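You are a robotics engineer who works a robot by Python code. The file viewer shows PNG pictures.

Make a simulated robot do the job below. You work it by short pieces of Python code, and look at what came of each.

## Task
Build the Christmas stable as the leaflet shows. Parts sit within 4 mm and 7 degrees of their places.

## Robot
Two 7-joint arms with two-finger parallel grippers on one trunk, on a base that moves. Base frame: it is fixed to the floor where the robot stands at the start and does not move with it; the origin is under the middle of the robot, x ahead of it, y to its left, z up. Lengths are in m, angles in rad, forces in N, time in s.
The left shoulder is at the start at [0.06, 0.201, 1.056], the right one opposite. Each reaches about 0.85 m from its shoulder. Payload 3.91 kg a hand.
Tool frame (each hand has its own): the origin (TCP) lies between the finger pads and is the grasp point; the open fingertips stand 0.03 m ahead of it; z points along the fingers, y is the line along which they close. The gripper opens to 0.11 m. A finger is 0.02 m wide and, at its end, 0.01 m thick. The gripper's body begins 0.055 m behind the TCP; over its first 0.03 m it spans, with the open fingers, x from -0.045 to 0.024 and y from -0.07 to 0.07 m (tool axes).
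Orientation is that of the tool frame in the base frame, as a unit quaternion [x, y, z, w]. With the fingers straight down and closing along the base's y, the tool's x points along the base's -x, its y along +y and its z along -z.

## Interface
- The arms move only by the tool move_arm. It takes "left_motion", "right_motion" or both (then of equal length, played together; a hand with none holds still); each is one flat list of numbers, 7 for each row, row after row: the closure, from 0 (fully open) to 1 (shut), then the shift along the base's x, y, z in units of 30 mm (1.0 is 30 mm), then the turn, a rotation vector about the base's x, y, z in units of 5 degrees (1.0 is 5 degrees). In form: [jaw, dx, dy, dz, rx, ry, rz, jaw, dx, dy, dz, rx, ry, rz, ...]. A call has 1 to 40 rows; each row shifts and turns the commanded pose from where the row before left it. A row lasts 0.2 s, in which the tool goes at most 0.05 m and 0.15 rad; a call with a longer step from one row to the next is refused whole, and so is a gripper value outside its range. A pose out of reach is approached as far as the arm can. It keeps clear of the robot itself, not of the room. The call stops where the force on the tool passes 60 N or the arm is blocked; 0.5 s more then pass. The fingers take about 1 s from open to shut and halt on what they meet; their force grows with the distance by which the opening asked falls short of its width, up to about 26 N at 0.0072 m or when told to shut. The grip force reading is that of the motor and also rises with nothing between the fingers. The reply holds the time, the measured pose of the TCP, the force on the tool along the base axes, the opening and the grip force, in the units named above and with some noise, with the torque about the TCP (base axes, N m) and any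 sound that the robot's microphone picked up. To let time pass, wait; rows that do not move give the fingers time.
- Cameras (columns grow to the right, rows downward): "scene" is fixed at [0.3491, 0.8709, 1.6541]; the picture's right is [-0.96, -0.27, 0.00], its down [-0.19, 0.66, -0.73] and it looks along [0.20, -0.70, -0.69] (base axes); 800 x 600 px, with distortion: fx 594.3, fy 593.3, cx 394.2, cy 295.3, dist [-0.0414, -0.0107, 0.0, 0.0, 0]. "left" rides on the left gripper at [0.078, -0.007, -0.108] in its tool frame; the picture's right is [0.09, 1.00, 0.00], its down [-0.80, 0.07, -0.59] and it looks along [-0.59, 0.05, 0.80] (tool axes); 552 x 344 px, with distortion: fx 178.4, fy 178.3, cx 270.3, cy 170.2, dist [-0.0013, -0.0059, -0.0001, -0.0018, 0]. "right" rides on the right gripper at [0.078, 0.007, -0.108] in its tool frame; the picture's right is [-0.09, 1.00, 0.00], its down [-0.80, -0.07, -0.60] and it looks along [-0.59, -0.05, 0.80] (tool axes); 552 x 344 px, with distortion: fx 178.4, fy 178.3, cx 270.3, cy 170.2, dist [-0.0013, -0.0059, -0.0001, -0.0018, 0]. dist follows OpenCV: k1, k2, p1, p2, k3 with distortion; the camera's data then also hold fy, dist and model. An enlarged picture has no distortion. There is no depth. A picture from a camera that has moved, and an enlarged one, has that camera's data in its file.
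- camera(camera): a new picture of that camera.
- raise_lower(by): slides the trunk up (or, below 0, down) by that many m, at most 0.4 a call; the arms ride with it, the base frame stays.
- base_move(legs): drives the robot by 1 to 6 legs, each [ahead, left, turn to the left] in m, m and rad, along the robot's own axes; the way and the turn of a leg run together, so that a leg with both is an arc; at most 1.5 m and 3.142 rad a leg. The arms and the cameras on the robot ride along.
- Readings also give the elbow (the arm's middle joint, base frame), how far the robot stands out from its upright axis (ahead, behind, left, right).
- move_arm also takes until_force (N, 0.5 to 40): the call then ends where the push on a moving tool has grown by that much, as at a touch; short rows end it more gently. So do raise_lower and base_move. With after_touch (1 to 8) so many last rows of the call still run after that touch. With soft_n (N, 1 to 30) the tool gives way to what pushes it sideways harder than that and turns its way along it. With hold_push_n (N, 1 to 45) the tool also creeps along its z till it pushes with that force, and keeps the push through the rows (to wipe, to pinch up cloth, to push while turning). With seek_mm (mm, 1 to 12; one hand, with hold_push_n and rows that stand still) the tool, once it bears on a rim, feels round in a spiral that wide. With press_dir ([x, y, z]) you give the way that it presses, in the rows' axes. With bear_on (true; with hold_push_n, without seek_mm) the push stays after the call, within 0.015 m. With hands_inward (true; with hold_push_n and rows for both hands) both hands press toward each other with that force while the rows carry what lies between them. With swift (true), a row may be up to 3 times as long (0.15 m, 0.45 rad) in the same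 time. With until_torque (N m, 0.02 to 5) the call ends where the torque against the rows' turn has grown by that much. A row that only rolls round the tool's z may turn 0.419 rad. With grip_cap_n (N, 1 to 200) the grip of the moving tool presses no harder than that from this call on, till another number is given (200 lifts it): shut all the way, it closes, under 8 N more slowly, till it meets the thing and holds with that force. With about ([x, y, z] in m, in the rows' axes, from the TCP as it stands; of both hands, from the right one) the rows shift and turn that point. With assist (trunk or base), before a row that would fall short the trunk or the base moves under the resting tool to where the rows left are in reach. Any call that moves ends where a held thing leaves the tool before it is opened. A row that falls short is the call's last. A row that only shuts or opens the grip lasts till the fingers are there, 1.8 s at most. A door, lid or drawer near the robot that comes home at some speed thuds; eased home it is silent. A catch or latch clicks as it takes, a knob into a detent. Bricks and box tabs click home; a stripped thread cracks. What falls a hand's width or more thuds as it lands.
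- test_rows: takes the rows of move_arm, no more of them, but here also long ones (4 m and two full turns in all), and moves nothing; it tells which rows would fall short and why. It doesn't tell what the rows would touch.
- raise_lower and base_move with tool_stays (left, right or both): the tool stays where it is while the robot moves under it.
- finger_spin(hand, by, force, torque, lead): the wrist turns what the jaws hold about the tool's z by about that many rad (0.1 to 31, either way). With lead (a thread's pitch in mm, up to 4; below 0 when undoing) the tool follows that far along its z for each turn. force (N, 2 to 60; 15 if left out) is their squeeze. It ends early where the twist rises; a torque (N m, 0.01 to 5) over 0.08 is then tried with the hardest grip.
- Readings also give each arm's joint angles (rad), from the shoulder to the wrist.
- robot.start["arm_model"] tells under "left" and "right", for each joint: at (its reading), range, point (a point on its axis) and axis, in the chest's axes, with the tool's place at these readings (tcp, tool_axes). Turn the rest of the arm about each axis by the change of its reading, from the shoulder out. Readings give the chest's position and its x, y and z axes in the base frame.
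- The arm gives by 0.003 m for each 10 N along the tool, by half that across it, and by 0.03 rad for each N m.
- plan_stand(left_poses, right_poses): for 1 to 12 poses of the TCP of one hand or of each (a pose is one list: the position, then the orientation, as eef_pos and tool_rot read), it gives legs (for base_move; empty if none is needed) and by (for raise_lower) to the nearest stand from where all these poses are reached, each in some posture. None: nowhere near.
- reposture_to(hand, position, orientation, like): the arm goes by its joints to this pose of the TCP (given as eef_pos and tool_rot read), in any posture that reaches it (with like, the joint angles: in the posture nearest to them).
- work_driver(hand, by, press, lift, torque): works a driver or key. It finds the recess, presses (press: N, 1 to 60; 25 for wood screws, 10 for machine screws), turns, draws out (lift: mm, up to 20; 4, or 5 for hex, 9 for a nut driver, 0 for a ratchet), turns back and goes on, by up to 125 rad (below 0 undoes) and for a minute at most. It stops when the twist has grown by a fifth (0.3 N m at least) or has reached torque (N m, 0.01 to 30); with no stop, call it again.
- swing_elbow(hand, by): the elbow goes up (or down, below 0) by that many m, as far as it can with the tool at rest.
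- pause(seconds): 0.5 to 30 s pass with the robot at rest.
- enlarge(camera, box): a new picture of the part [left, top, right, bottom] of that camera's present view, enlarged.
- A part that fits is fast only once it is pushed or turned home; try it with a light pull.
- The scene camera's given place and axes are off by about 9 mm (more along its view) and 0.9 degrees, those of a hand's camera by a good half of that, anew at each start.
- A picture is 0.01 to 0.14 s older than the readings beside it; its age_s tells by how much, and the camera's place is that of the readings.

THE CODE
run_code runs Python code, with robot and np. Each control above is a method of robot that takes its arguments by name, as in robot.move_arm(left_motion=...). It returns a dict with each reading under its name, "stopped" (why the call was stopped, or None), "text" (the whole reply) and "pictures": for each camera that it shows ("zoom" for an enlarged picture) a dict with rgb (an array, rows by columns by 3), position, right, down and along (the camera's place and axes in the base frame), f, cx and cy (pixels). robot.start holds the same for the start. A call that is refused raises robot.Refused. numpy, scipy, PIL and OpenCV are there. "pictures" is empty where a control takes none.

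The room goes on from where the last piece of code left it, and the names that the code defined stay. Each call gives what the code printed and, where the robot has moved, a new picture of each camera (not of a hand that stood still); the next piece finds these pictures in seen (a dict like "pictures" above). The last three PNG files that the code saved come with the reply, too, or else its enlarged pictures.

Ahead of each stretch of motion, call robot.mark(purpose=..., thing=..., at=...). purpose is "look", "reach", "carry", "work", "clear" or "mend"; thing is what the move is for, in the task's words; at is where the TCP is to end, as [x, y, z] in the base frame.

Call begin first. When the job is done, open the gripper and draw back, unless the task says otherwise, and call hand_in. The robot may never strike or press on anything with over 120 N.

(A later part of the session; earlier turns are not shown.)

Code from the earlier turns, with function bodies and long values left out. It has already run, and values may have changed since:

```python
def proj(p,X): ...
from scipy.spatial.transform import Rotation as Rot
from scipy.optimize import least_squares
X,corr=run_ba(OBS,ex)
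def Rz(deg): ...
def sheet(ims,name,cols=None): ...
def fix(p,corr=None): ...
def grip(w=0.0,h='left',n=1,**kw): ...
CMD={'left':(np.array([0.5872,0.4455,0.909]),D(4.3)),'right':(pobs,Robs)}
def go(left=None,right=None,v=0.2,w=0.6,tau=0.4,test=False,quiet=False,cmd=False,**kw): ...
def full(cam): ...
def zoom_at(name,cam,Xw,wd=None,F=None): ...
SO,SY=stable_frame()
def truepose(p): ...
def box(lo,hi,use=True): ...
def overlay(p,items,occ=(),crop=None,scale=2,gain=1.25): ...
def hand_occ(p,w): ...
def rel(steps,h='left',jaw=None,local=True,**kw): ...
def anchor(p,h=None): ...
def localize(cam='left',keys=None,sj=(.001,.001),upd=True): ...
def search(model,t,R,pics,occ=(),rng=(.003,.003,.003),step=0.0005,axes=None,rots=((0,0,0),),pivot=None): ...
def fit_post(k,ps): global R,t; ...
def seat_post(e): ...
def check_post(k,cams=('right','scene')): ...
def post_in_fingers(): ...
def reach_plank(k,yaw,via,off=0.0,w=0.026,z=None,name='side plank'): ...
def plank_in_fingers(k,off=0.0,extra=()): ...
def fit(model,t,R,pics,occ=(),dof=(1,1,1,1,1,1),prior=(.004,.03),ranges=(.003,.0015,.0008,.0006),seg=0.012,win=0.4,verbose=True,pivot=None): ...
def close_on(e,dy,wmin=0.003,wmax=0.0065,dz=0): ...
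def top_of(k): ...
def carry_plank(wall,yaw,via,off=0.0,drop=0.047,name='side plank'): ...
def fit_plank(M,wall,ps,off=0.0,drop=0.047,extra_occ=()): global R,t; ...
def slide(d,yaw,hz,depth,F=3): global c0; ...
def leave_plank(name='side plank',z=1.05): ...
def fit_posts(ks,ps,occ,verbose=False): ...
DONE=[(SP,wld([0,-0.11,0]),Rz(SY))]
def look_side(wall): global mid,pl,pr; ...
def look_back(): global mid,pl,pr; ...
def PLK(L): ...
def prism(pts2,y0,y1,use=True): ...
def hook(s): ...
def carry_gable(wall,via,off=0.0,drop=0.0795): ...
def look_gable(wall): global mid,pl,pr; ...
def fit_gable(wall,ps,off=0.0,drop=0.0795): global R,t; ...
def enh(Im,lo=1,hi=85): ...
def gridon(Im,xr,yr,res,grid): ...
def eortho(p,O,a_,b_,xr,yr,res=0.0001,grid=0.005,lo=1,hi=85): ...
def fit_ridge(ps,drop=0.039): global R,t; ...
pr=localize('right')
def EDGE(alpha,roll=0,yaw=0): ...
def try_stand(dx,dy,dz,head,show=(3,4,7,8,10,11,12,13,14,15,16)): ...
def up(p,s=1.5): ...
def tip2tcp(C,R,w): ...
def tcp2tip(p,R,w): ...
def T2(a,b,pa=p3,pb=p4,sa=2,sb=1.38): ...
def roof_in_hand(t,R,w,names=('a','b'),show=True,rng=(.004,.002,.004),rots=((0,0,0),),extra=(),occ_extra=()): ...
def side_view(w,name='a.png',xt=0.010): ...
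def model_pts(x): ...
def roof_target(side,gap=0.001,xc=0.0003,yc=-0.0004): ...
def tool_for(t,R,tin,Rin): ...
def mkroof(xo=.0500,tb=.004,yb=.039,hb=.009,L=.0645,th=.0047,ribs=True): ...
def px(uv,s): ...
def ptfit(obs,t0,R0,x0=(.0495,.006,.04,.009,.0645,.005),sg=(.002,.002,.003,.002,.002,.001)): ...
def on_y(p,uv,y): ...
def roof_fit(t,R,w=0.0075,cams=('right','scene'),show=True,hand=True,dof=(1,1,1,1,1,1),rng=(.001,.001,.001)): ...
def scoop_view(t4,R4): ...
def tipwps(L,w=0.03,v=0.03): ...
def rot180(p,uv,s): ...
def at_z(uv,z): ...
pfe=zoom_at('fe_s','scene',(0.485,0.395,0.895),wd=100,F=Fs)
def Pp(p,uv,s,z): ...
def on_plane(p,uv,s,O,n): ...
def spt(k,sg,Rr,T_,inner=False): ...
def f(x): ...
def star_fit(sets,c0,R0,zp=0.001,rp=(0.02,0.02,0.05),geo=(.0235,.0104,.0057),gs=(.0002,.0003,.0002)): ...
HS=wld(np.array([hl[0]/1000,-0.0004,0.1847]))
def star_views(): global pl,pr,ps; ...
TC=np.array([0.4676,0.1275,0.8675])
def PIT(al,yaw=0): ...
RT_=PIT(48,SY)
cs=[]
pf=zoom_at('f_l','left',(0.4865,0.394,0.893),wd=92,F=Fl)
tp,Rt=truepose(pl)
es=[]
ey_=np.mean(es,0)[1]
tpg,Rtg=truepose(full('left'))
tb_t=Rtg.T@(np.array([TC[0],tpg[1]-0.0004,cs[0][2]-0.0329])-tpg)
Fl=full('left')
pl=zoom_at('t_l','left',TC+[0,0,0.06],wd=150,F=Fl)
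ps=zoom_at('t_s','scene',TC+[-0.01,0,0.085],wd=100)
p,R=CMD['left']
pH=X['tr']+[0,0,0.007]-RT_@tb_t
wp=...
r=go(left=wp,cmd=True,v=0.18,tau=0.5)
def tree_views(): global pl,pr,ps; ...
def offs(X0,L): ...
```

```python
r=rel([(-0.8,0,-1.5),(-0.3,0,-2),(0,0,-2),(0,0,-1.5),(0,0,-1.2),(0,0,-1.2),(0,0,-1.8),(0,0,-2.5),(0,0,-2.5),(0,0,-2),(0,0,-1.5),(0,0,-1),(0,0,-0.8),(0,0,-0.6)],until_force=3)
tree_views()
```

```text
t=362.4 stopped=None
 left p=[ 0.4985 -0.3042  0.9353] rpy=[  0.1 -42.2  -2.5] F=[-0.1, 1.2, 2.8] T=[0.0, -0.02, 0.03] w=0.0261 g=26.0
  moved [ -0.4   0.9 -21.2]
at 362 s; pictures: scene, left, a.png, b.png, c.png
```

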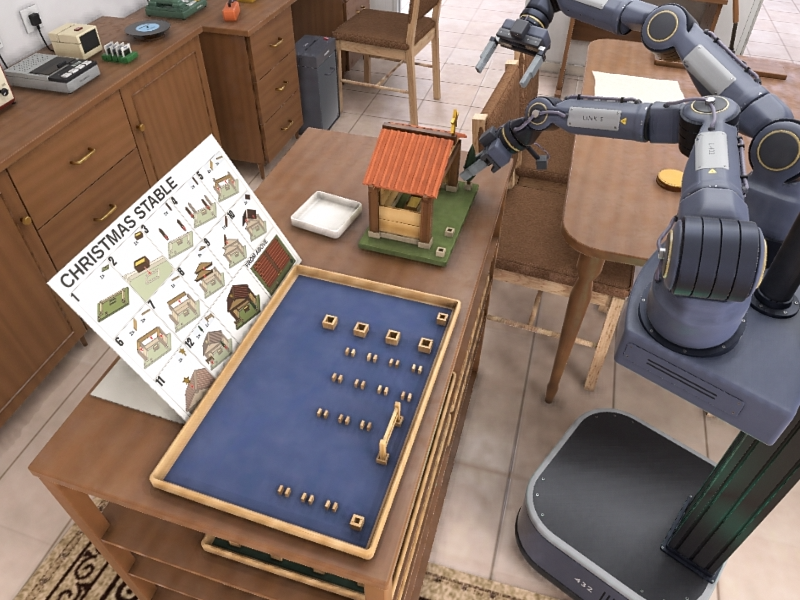

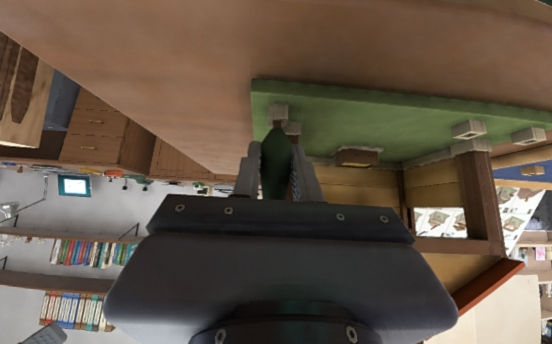

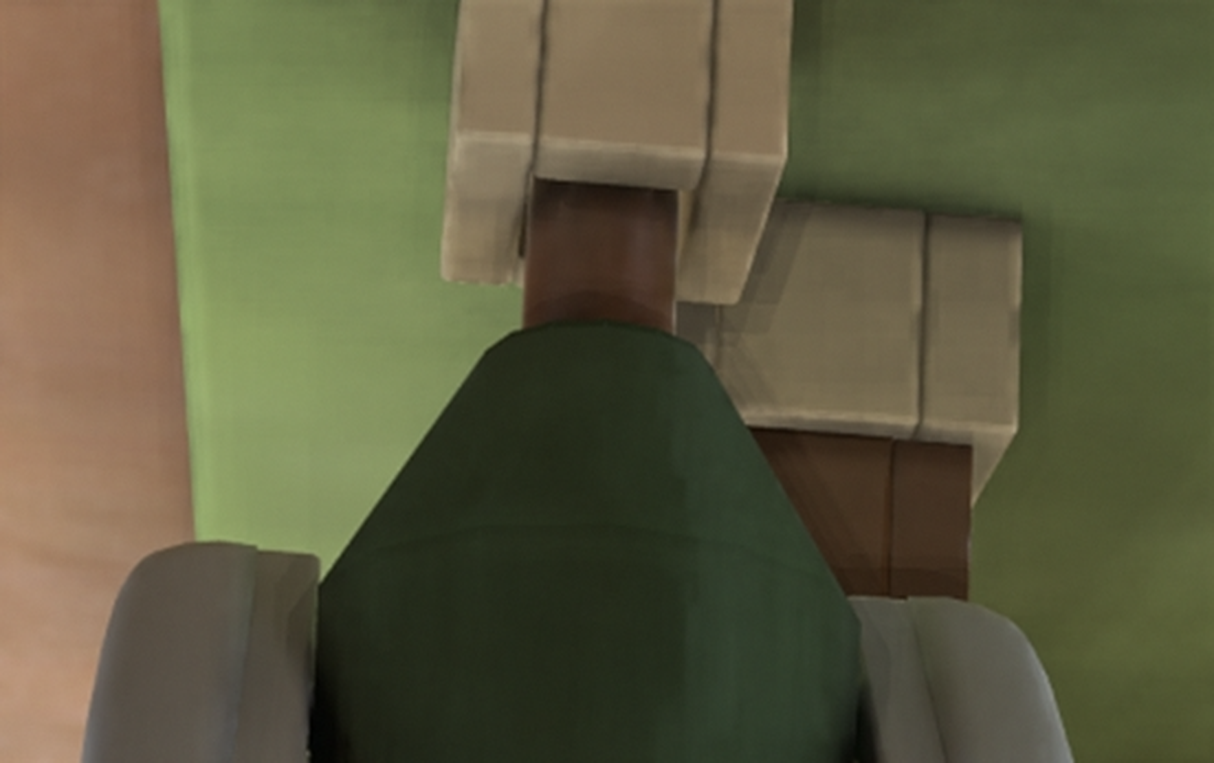

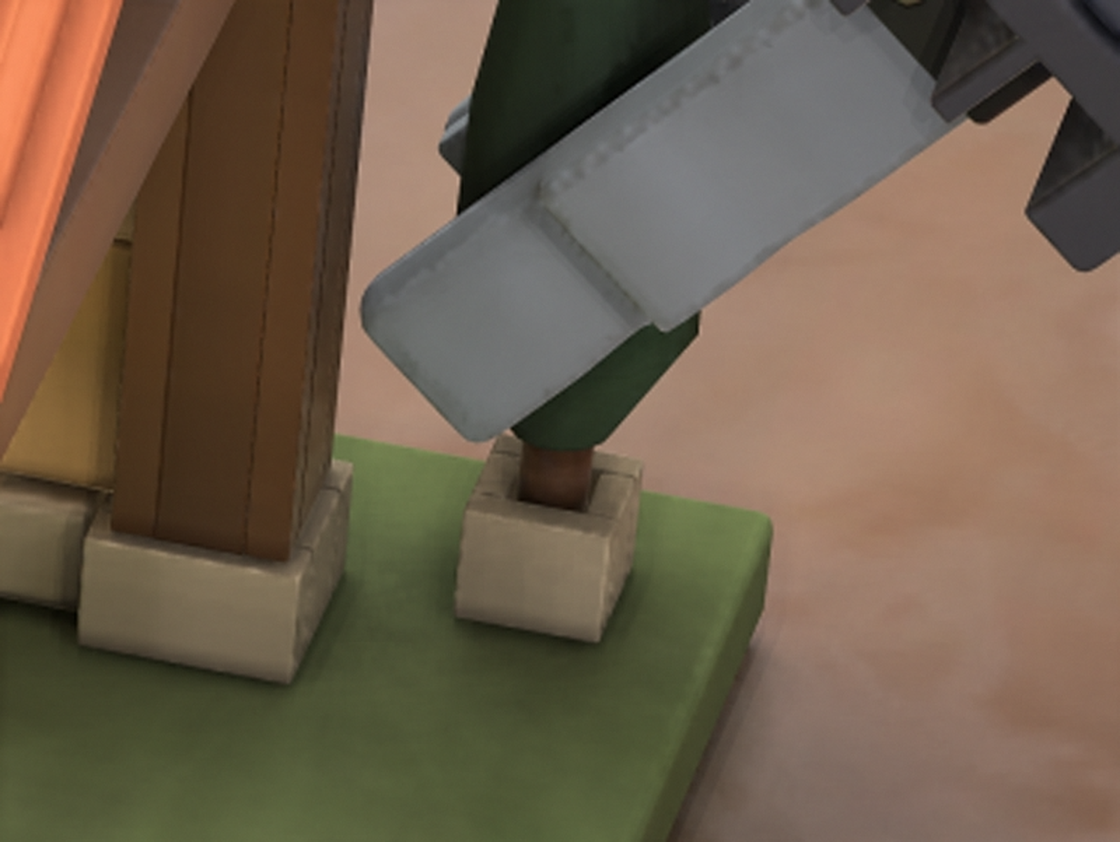

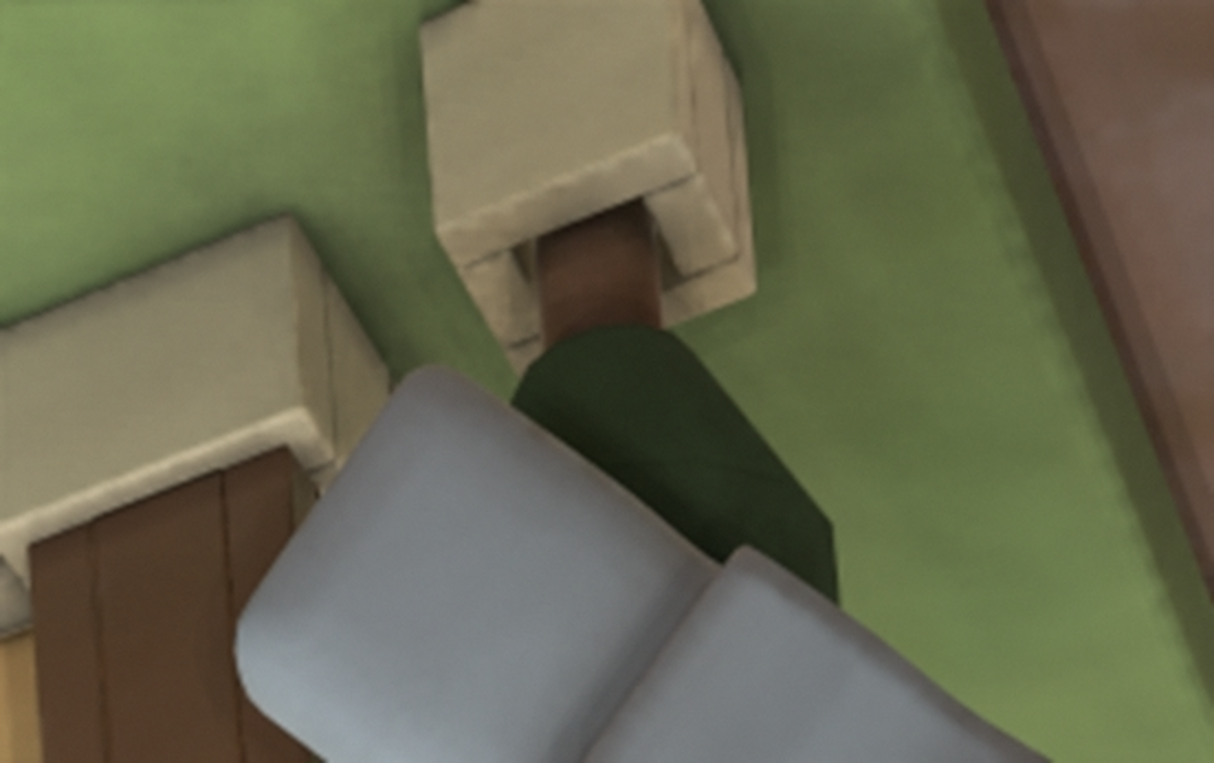

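```python
p,R=CMD['left']; pe=p-R[:,2]*0.045+Rz(SY)@np.array([-0.018,0,0])
robot.mark(purpose='clear',thing='tree',at=[float(x) for x in pe])
r=grip(0.044)
r=go(left=[(p-R[:,2]*0.025,None,0.044,0.08),(pe,None,0.05,0.12)],cmd=True,tau=0.3)
Fr=full('right'); pr=zoom_at('th_r2','right',X['tr']+[0,0,0.045],wd=130,F=Fr); up(pr,2).rotate(180).save('c.png')
pl=zoom_at('th_l2','left',X['tr']+[0,0,0.035],wd=150); up(pl,2).rotate(180).save('a.png')
def mkfence(H=.046,pw=.004,rt=.002,r1=(.0175,.0245),r2=(.0325,.0395)):
    return [box([-pw,-.035-pw,0],[pw,-.035+pw,H]),box([-pw,.035-pw,0],[pw,.035+pw,H]),box([-rt,-.035+pw,r1[0]],[rt,.035-pw,r1[1]]),box([-rt,-.035+pw,r2[0]],[rt,.035-pw,r2[1]])]
c1=T2((277,557),(634,118),pf,pfe,2.2,1.4); c2=T2((945,603),(468,543),pf,pfe,2.2,1.4); print(c1,c2)
O_=np.array([0.4863,0.3925,0.8675]); nx=Rz(-1.6)[:,0]
for uv in ((866,335),(884,408),(903,477),(920,550),(311,290),(338,432)): print((Rz(-1.6).T@(on_plane(pf,uv,2.2,O_-nx*0.002,nx)-O_)*1000).round(1))
```

```text
t=363.2 stopped=None
 left p=[ 0.4977 -0.3025  0.9346] rpy=[  0.16 -42.09  -2.64] F=[-0.7, -0.5, -0.2] T=[-0.05, 0.0, 0.01] w=0.0442 g=0.0 | meanF [[0.13, 0.1, 0.96]]
t=364.9 stopped=None
 left p=[ 0.4499 -0.3029  0.9676] rpy=[ -0.24 -42.2   -2.24] F=[-0.4, -0.1, -0.2] T=[-0.02, -0.02, -0.05] w=0.0503 g=0.1
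(array([485.5, 358. , 913.4]), array([0.1, 0.1])) (array([487.1, 428. , 913.4]), array([0.5, 0.5]))
[-2.  32.  17.9]
[-2.  32.  25.8]
[-2.  32.2 33.1]
[-2.  32.  40.8]
[ -2.  -28.2  17.9]
[ -2.  -28.2  33. ]
at 365 s; pictures: scene, left, c.png, a.png
```

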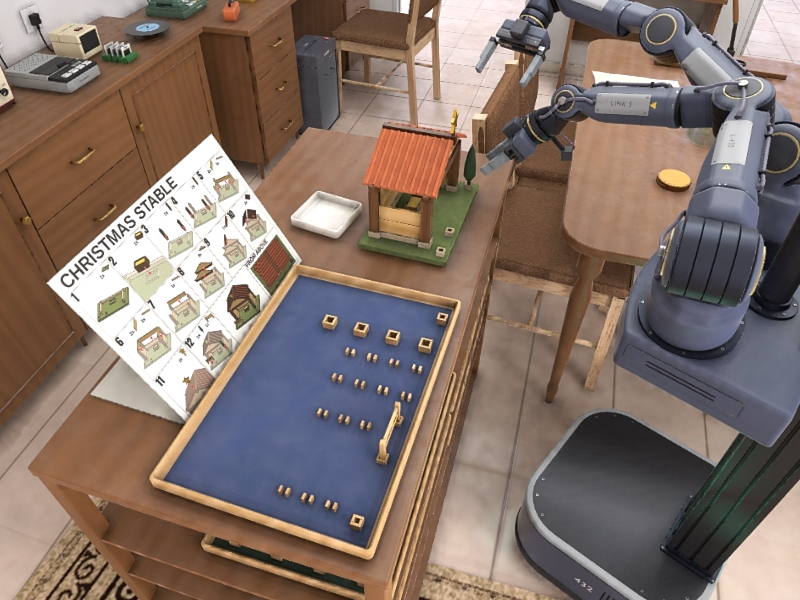

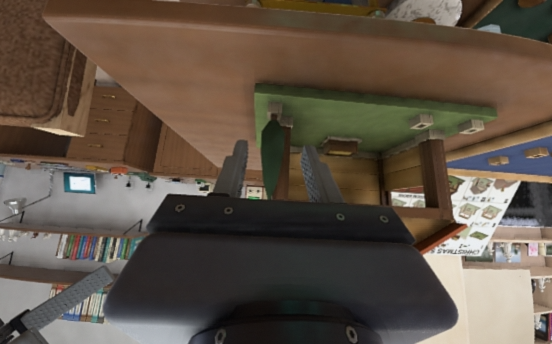

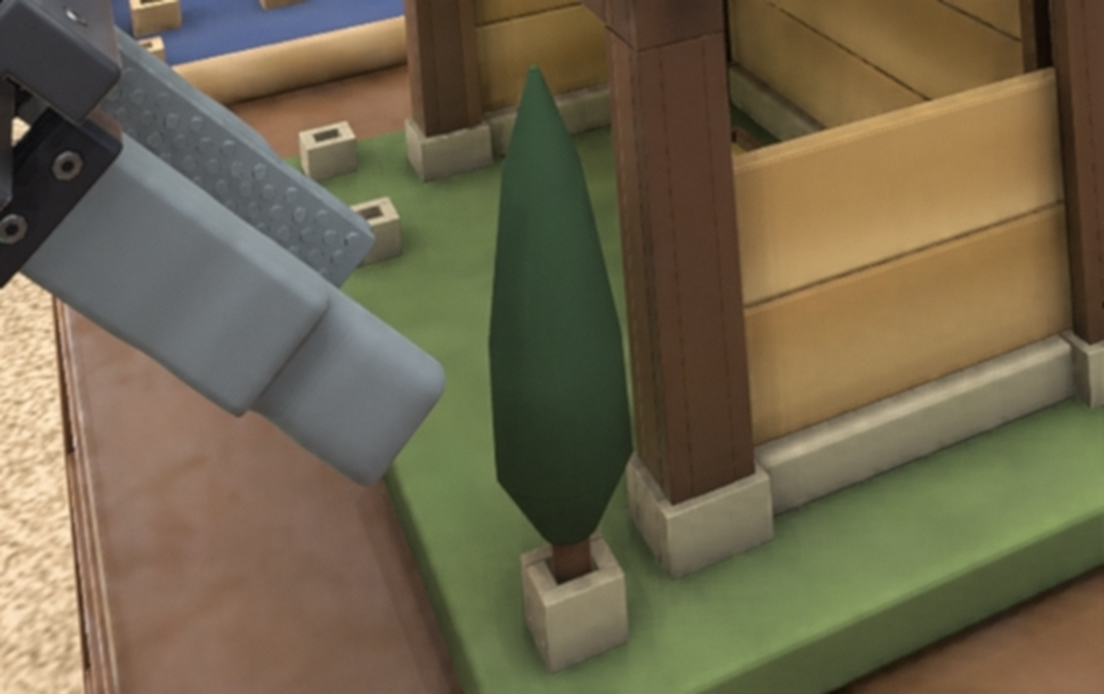

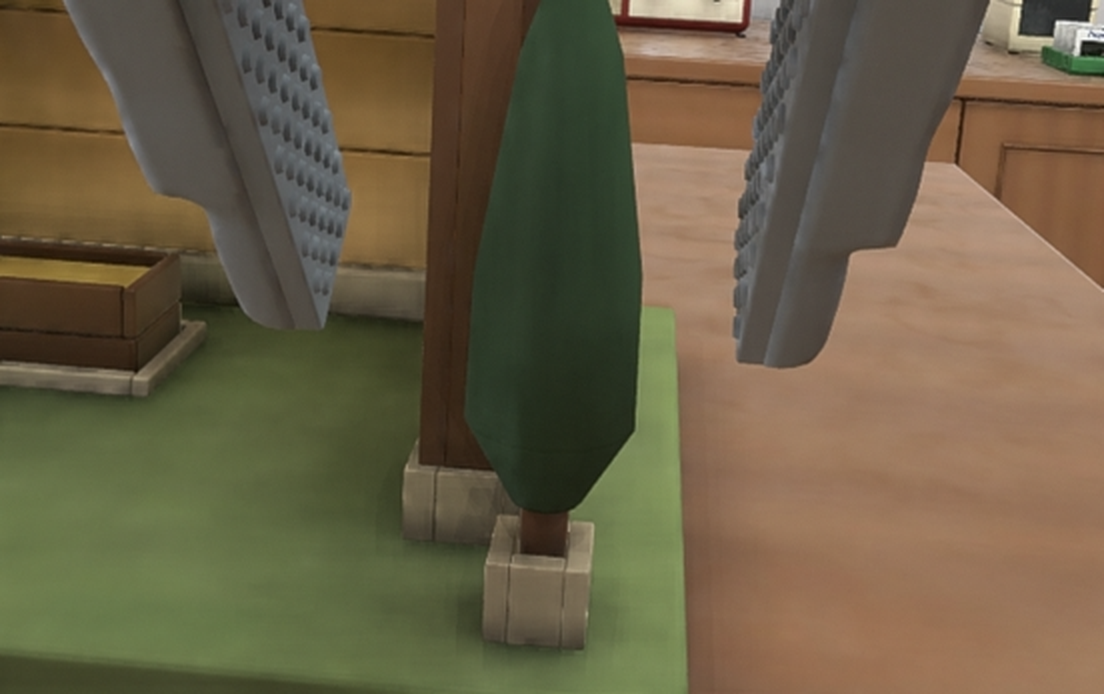

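```python
FEN=mkfence(.046,.004,.002,(.018,.0257),(.033,.0407)); FO=np.array([0.4863,0.393,0.8675]); FY=-1.4
RF_=PIT(48,FY); gp=FO+[0,0,0.035]; pg=gp-RF_[:,2]*0.016; ph=pg-RF_[:,2]*0.028
p,R=CMD['left']
wp=[((0.44,-0.22,0.985),RT_,0.06),((0.44,0.27,0.985),RF_,0.1),(ph-RF_[:,2]*0.022,RF_,0.1),(ph,RF_,0.1,0.08)]
go(left=wp,cmd=True,test=True)
robot.mark(purpose='reach',thing='fence',at=[float(x) for x in pg])
r=go(left=wp,cmd=True,v=0.22,tau=0.5)
print(r['left_joint angles'],r['left_elbow'])
def fence_fit(t,R,w,cams=('left','scene'),rng=(.003,.003,.003),occ=(),dof=(1,1,1,1,1,1),prior=(.004,.004,.004,.01,.02,.02)):
    pics=[]
    for cam in cams:
        F=full(cam)
        for i,c in enumerate(((0,-0.03,0.022),(0,0.03,0.022)) if cam=='left' else ((0,0,0.02),)):
            p=zoom_at('ff%s%d'%(cam,i),cam,t+R@np.array(c),wd={'right':70,'left':110,'scene':90}[cam],F=F)
            if p is not None: pics.append(p)
    occ=list(occ)+[hand_occ(full('left'),w)]
    t,R=search(FEN,t,R,pics,occ,rng=rng,step=0.0005 if max(rng)<0.0025 else 0.001)
    t,R=fit(FEN,t,R,pics,occ,dof=dof,prior=prior,ranges=(.0015,.0008,.0006)); print(t.round(4),Rot.from_matrix(R).as_euler('xyz',degrees=True).round(2))
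    sheet([overlay(p,[(FEN,t,R)],occ,scale=1.5 if p['cam']!='scene' else 1.1) for p in pics],'fit.png',2)
    return t,R,pics
def tsock(O,yaw,h): return ([b for y in (-.035,.035) for b in [box([-.0077,y-.0077,0],[.0077,y+.0077,h],False)]],O,Rz(yaw))
RIM=([box([-.036,-.2,0],[-.028,.2,.018],False)],FO,Rz(FY))
tF,RFn,pics=fence_fit(FO,Rz(FY),0.1,cams=('left',),occ=[tsock(FO,FY,.007),RIM])
tp,Rt=truepose(pics[0]); print('in tool',(Rt.T@(tF+[0,0,0.035]-tp)*1000).round(1),tp,CMD['left'][0])
```

```text
21 every row is in reach
t=370.0 stopped=None
 left p=[0.4572 0.392  0.936 ] rpy=[ -0.11 -42.31  -1.31] F=[0.6, 0.7, 0.1] T=[-0.01, -0.05, -0.02] w=0.0993 g=0.2
[0.667, 0.483, -0.71, 2.066, -1.243, -0.742, 0.616] [0.2806, 0.2916, 1.372]
fit n [46, 46] med mm [0.11, 0.07] sd [ 0.34  0.09  0.11  3.74 10.1   9.85]
[0.4862 0.3927 0.8676] [-0.11  0.65 -1.6 ]
in tool [ 0.7  0.3 44.4] [0.4569 0.393  0.9359] [0.4569 0.3937 0.9352]
at 370 s; pictures: scene, left, fit.png
```

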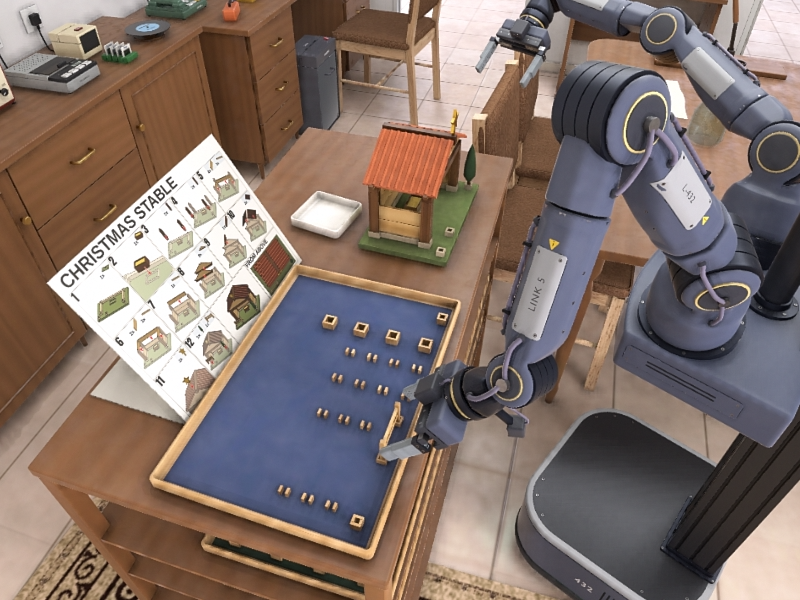

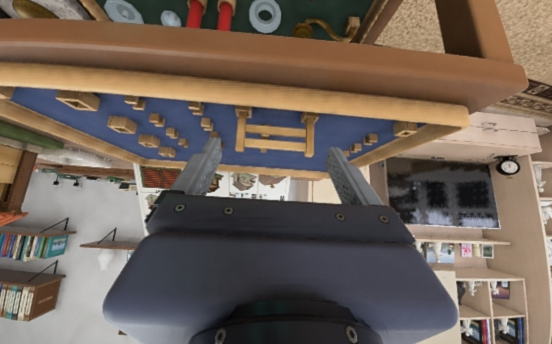

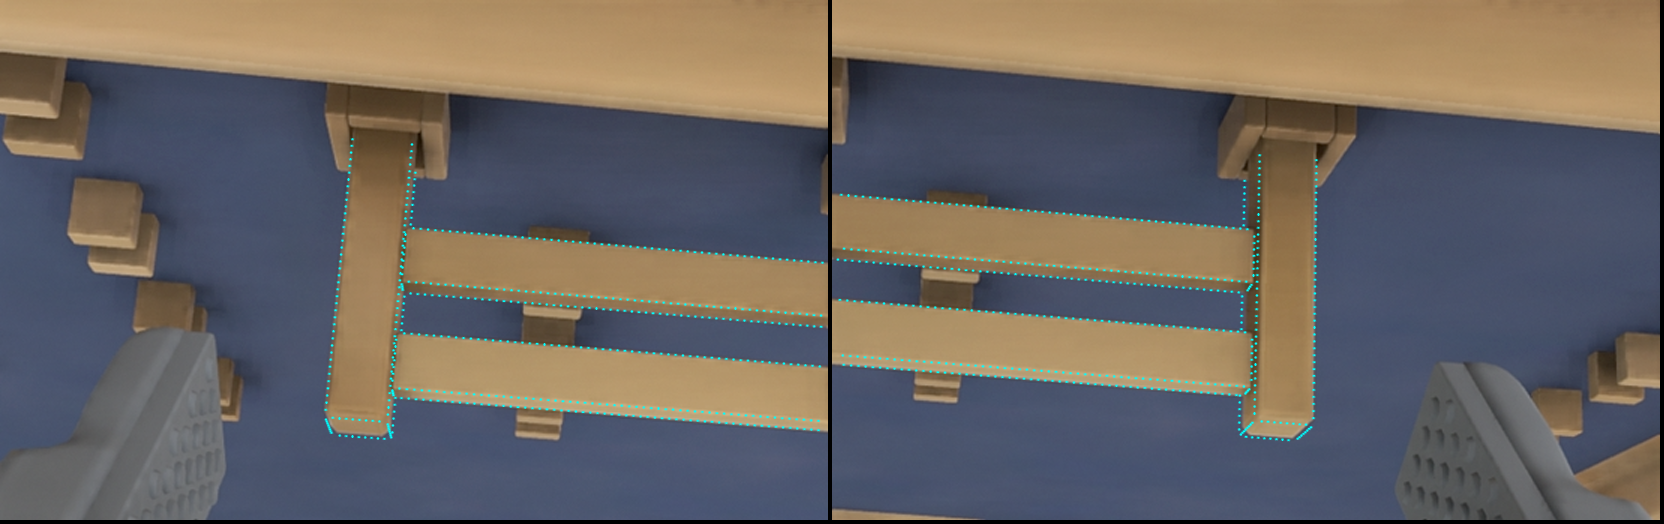

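```python
anchor(pics[0],'left'); RF_=PIT(48,-1.45); gp=tF+[0,0,0.035]; pg=gp-RF_[:,2]*0.016
r=go(left=[(pg-RF_[:,2]*0.012,RF_,0.096,0.06),(pg,RF_,0.09,0.05)],cmd=True,tau=0.3)
tF,RFn,pics=fence_fit(tF,RFn,0.09,cams=('left',),occ=[tsock(FO,FY,.007),RIM],rng=(.002,.002,.002))
tp,Rt=truepose(pics[0]); e=Rt.T@(tF+[0,0,0.035]-tp)*1000; print('in tool',e.round(1))
```

```text
t=371.4 stopped=None
 left p=[0.476  0.3918 0.915 ] rpy=[  0.09 -42.2   -1.51] F=[0.2, -0.8, -0.2] T=[0.03, 0.01, -0.01] w=0.0904 g=0.1
fit n [39, 40] med mm [0.11, 0.07] sd [ 0.37  0.08  0.08  3.43 10.89 11.97]
[0.4875 0.3916 0.867 ] [-0.11  1.3  -1.41]
in tool [-0.7  0.2 17. ]
at 371 s; pictures: scene, left, fit.png
```

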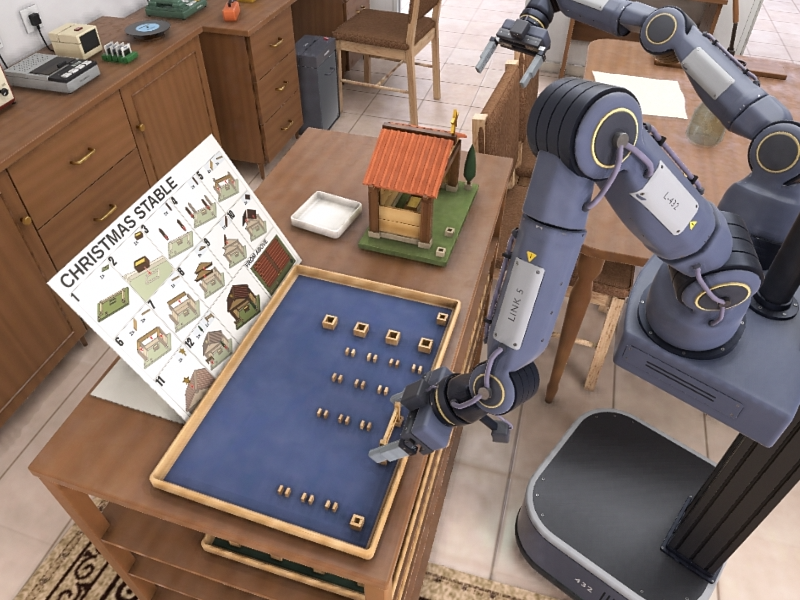

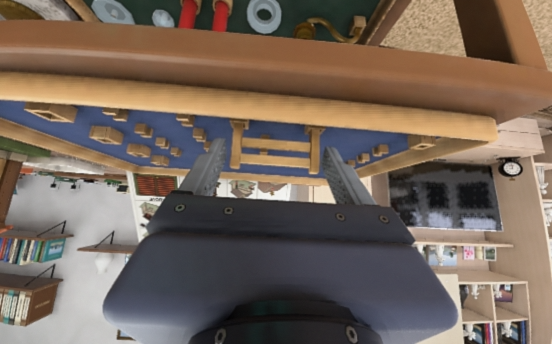

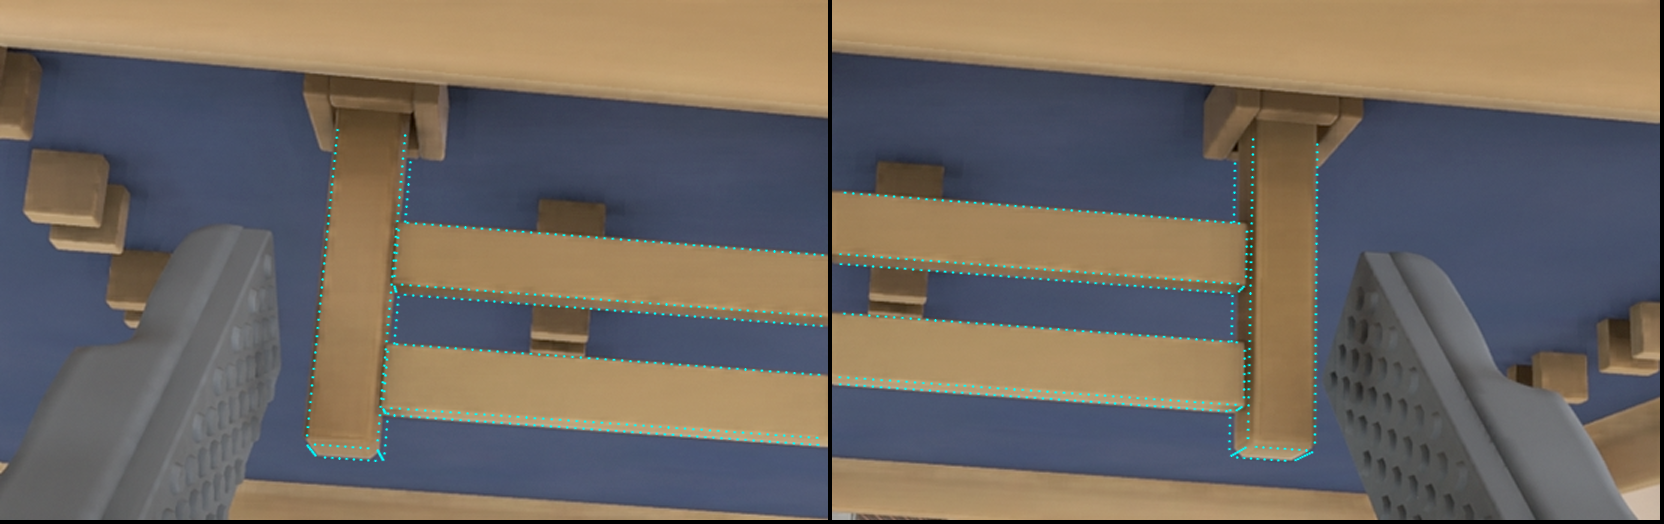

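```python
r=grip(0.0); assert 0.072<r['left_gripper_width']<0.082
p,R=CMD['left']
fin=Rt.T@(tF-tp); fin[1]=0; Rfin=Rt.T@Rz(-1.45)
FM=(X['f1']+X['f2'])/2; RtF=Rz(-2.25)@Rfin.T; pH=FM+[0,0,0.007]-RtF@fin; print(pH)
robot.mark(purpose='carry',thing='fence',at=[float(pH[0]),float(pH[1]),float(pH[2])-0.019])
r=go(left=[(p+[0,0,0.012],None,0.0,0.04),(p+[0,0,0.03],None,0.0,0.08)],cmd=True,tau=0.3)
Fl=full('left'); tp,Rt=truepose(Fl)
tF2,RF2,pics=fence_fit(tp+Rt@fin,Rt@Rfin,0.077,rng=(.002,.002,.002))
tp,Rt=truepose(pics[0]); print('in tool',(Rt.T@(tF2-tp)*1000).round(1),(fin*1000).round(1))
```

```text
t=372.6 stopped=None
 left p=[0.4761 0.3919 0.9151] rpy=[ -0.16 -42.2   -1.16] F=[0.5, 0.1, 1.2] T=[0.02, -0.02, -0.05] w=0.0769 g=26.1 | meanF [[-0.06, -0.19, 0.34]]
[ 0.4988 -0.0837  0.9423]
t=373.9 stopped=None
 left p=[0.4759 0.3915 0.9429] rpy=[ -0.31 -42.09  -1.11] F=[-0.2, -0.2, 0.1] T=[-0.03, -0.01, 0.02] w=0.0769 g=25.7
fit n [42, 40, 44] med mm [0.14, 0.14, 0.09] sd [0.11 0.06 0.04 1.83 3.47 2.03]
[0.4869 0.393  0.8965] [-0.48 -0.1  -1.34]
in tool [22.5  0.1 42.9] [22.8  0.  42.9]
at 374 s; pictures: scene, left, fit.png
```

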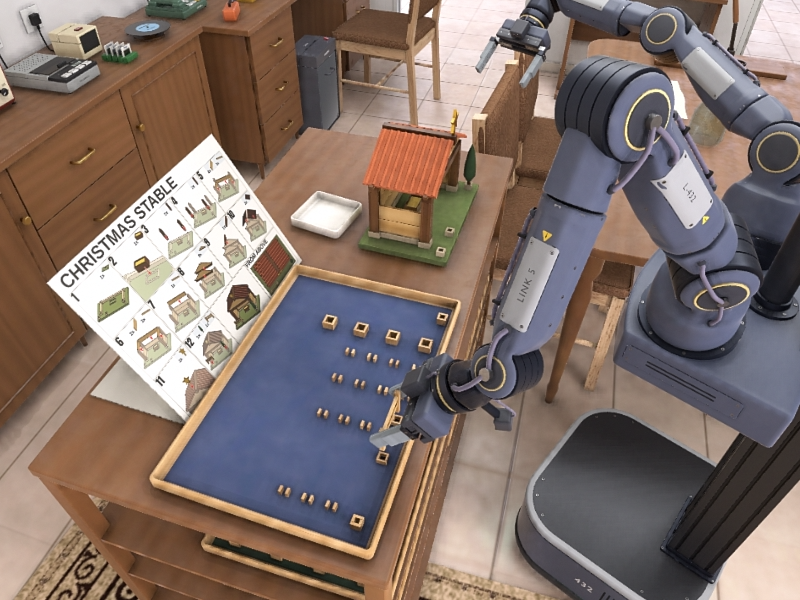

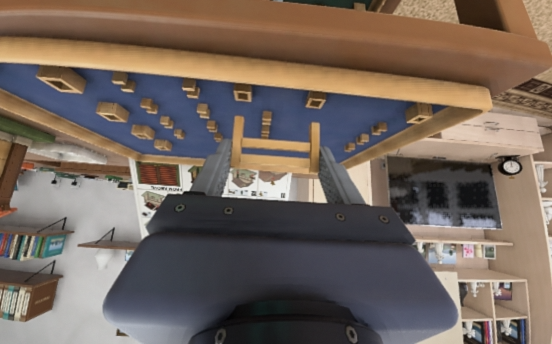

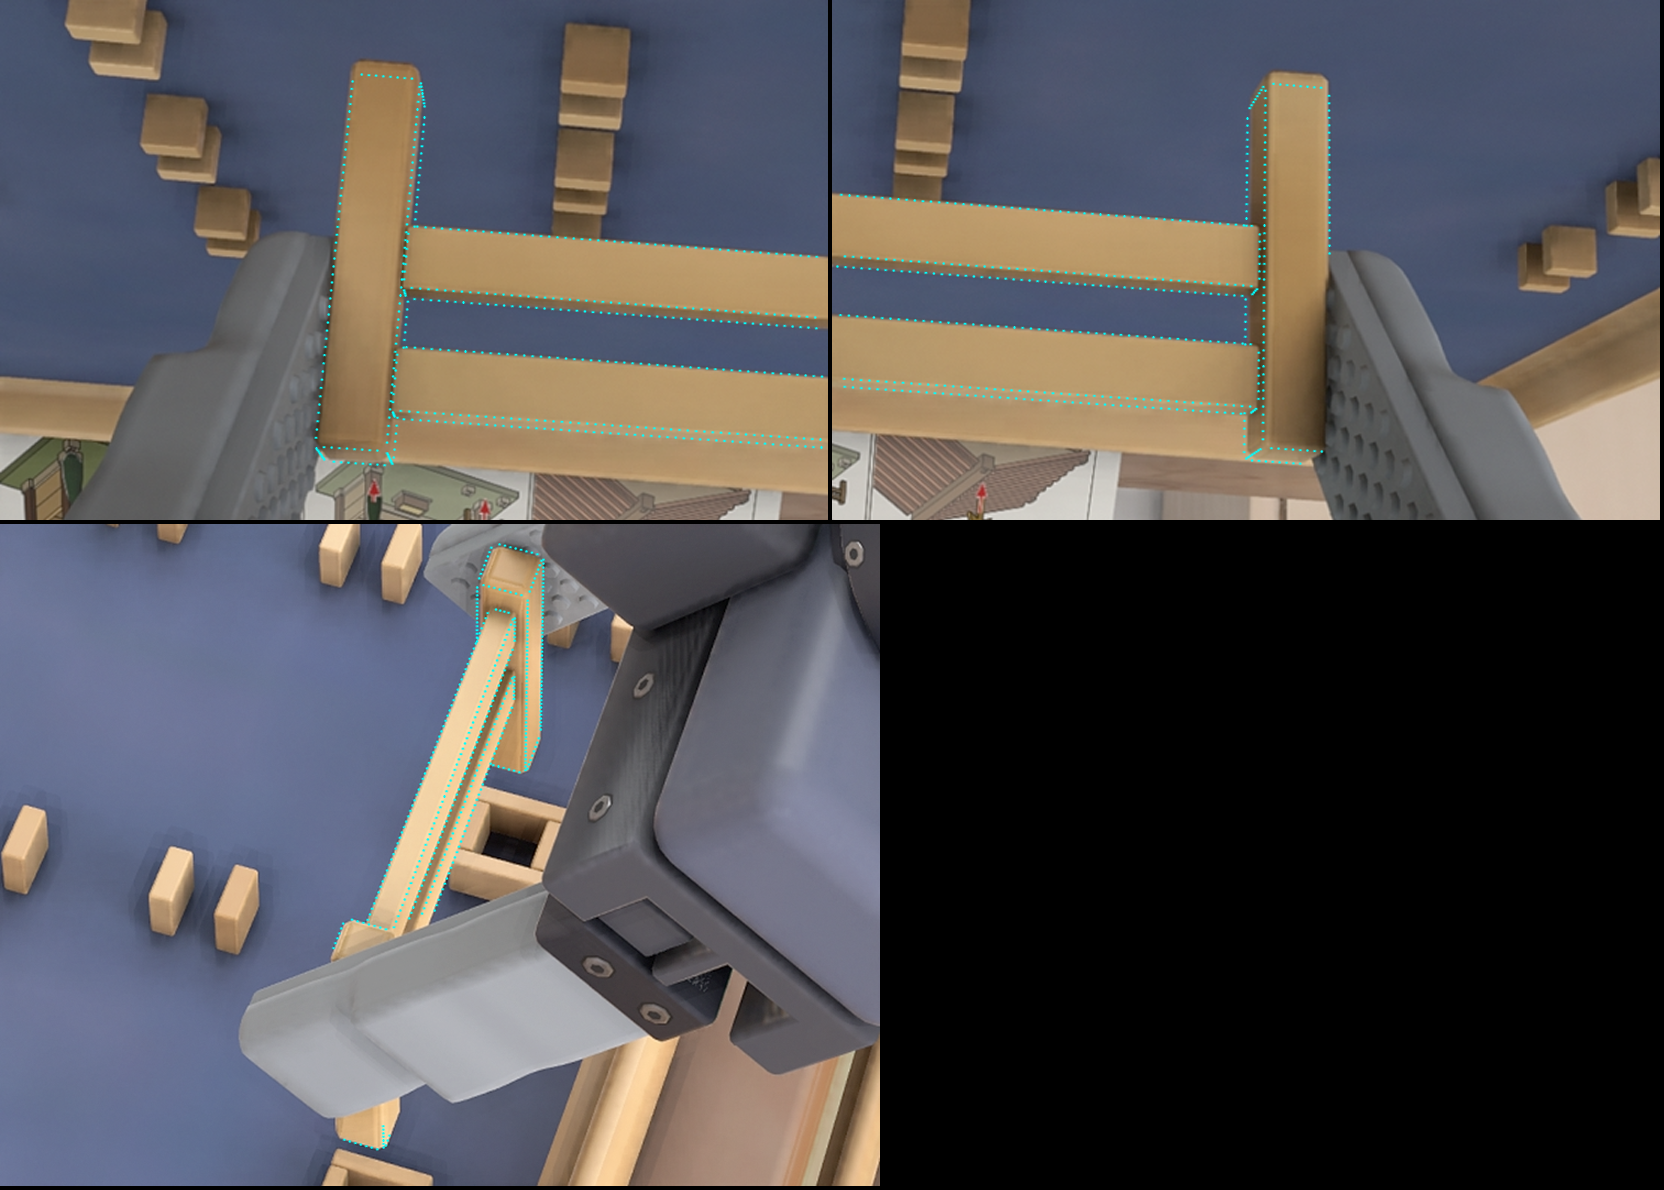

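```python
FEN=mkfence(.048,.0039,.002,(.020,.0277),(.035,.0427)); fin=Rt.T@(tF2-RF2[:,2]*0.002-tp)
anchor(pics[0],'left'); p,R=CMD['left']; pH=FM+[0,0,0.007]-RtF@fin; print(pH)
wp=[(p+[-0.003,-0.05,0.018],RtF,0.0),(pH+[-0.028,0.09,0.02],RtF,0.0),(pH+[-0.008,0.005,0.008],RtF,0.0,0.12),(pH+[-0.001,0,0],RtF,0.0,0.05)]
go(left=wp,cmd=True,test=True)
r=go(left=wp,cmd=True,v=0.18,tau=0.5)
print(r['left_joint angles'],r['left_elbow'])
pl=localize('left',['f1','f2']); localize('right',['f1','f2'])
tp,Rt=truepose(full('left'))
tF3,RF3,pics=fence_fit(tp+Rt@fin,Rt@Rfin,0.077,cams=('left','scene','right'),rng=(.002,.002,.002),occ=DONE)
print('offset local',(Rz(SY).T@(tF3-FM)*1000).round(2))
```

```text
[ 0.4985 -0.0839  0.944 ]
17 every row is in reach
t=378.1 stopped=None
 left p=[ 0.499  -0.0864  0.9454] rpy=[  0.16 -42.09  -2.64] F=[-0.1, 0.0, -0.1] T=[0.0, 0.03, 0.01] w=0.0769 g=26.1
[-0.935, 1.086, -0.908, 1.984, 0.59, -0.129, 0.227] [0.174, -0.0629, 1.3554]
Traceback (most recent call last):
  File "code179", line 8, in <module>
    pl=localize('left',['f1','f2']); localize('right',['f1','f2'])
  File "code50", line 6, in localize
    o=auto_holes(cam,keys)
  File "code43", line 18, in auto_holes
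    h=hole(p,X[k],HS[k],yaw=SY)
                  ~~^^^
IndexError: only integers, slices (`:`), ellipsis (`...`), numpy.newaxis (`None`) and integer or boolean arrays are valid indices
at 378 s; pictures: scene, left, 1233_zoom.png
```

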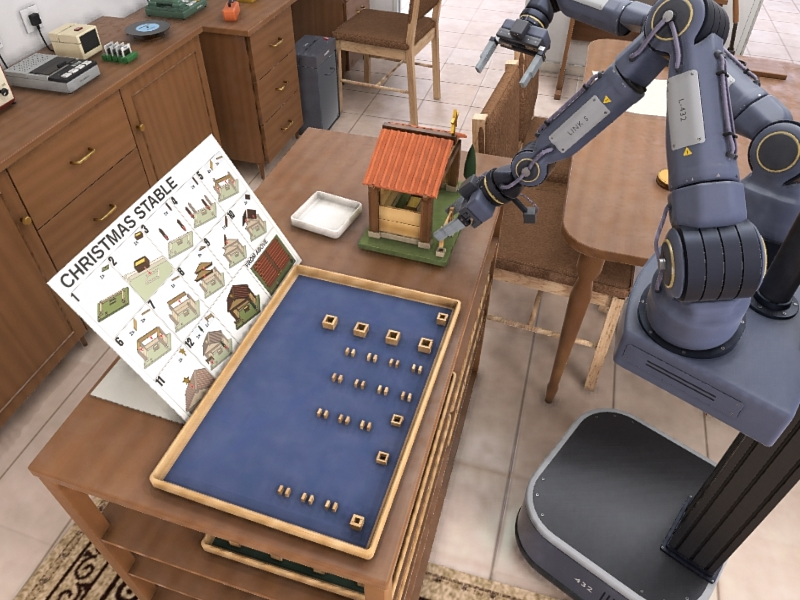

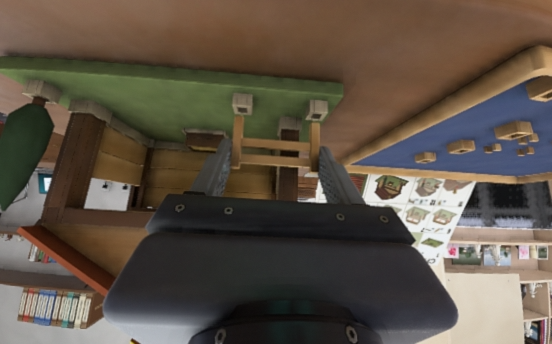

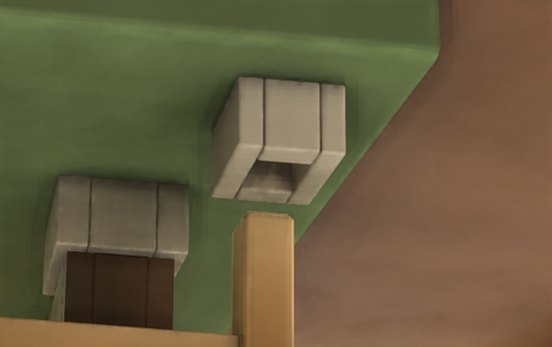

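```python
STARHOLE=HS; HS={'f1':.0089,'f2':.0089,'tr':.0088}
pl=localize('left',['f1','f2']); 
try: localize('right',['f1','f2'])
except Exception as e: print(e)
tp,Rt=truepose(full('left'))
tF3,RF3,pics=fence_fit(tp+Rt@fin,Rt@Rfin,0.077,cams=('left','scene','right'),rng=(.002,.002,.002),occ=DONE)
print('offset local',(Rz(SY).T@(tF3-FM)*1000).round(2))
ps=zoom_at('fh_s','scene',FM+[0,0,0.008],wd=56); up(ps,1.5).save('b.png')
```

```text
f1 [0.56 0.16] [8.6 9.2] 0.85; f2 [ 0.66 -0.75] [8.8 9.1] 0.87; 
left jit [ 0.35  0.03 -0.15  1.33  0.37 -1.1 ] res 0.3
f1 [0.15 0.33] [8.7 8.7] 0.89; f2 [0.12 0.31] [8.7 8.8] 0.89; 
right jit [-0.03  0.15  0.3  -0.67  0.07 -0.12] res 0.1
fit n [45, 45, 27, 14] med mm [0.06, 0.15, 0.11, 0.28] sd [0.09 0.06 0.04 1.78 3.01 1.88]
[ 0.5109 -0.0861  0.8961] [-0.14 -0.44 -2.59]
offset local [ 0.36 -1.91  8.  ]
at 378 s; pictures: fit.png, b.png
```

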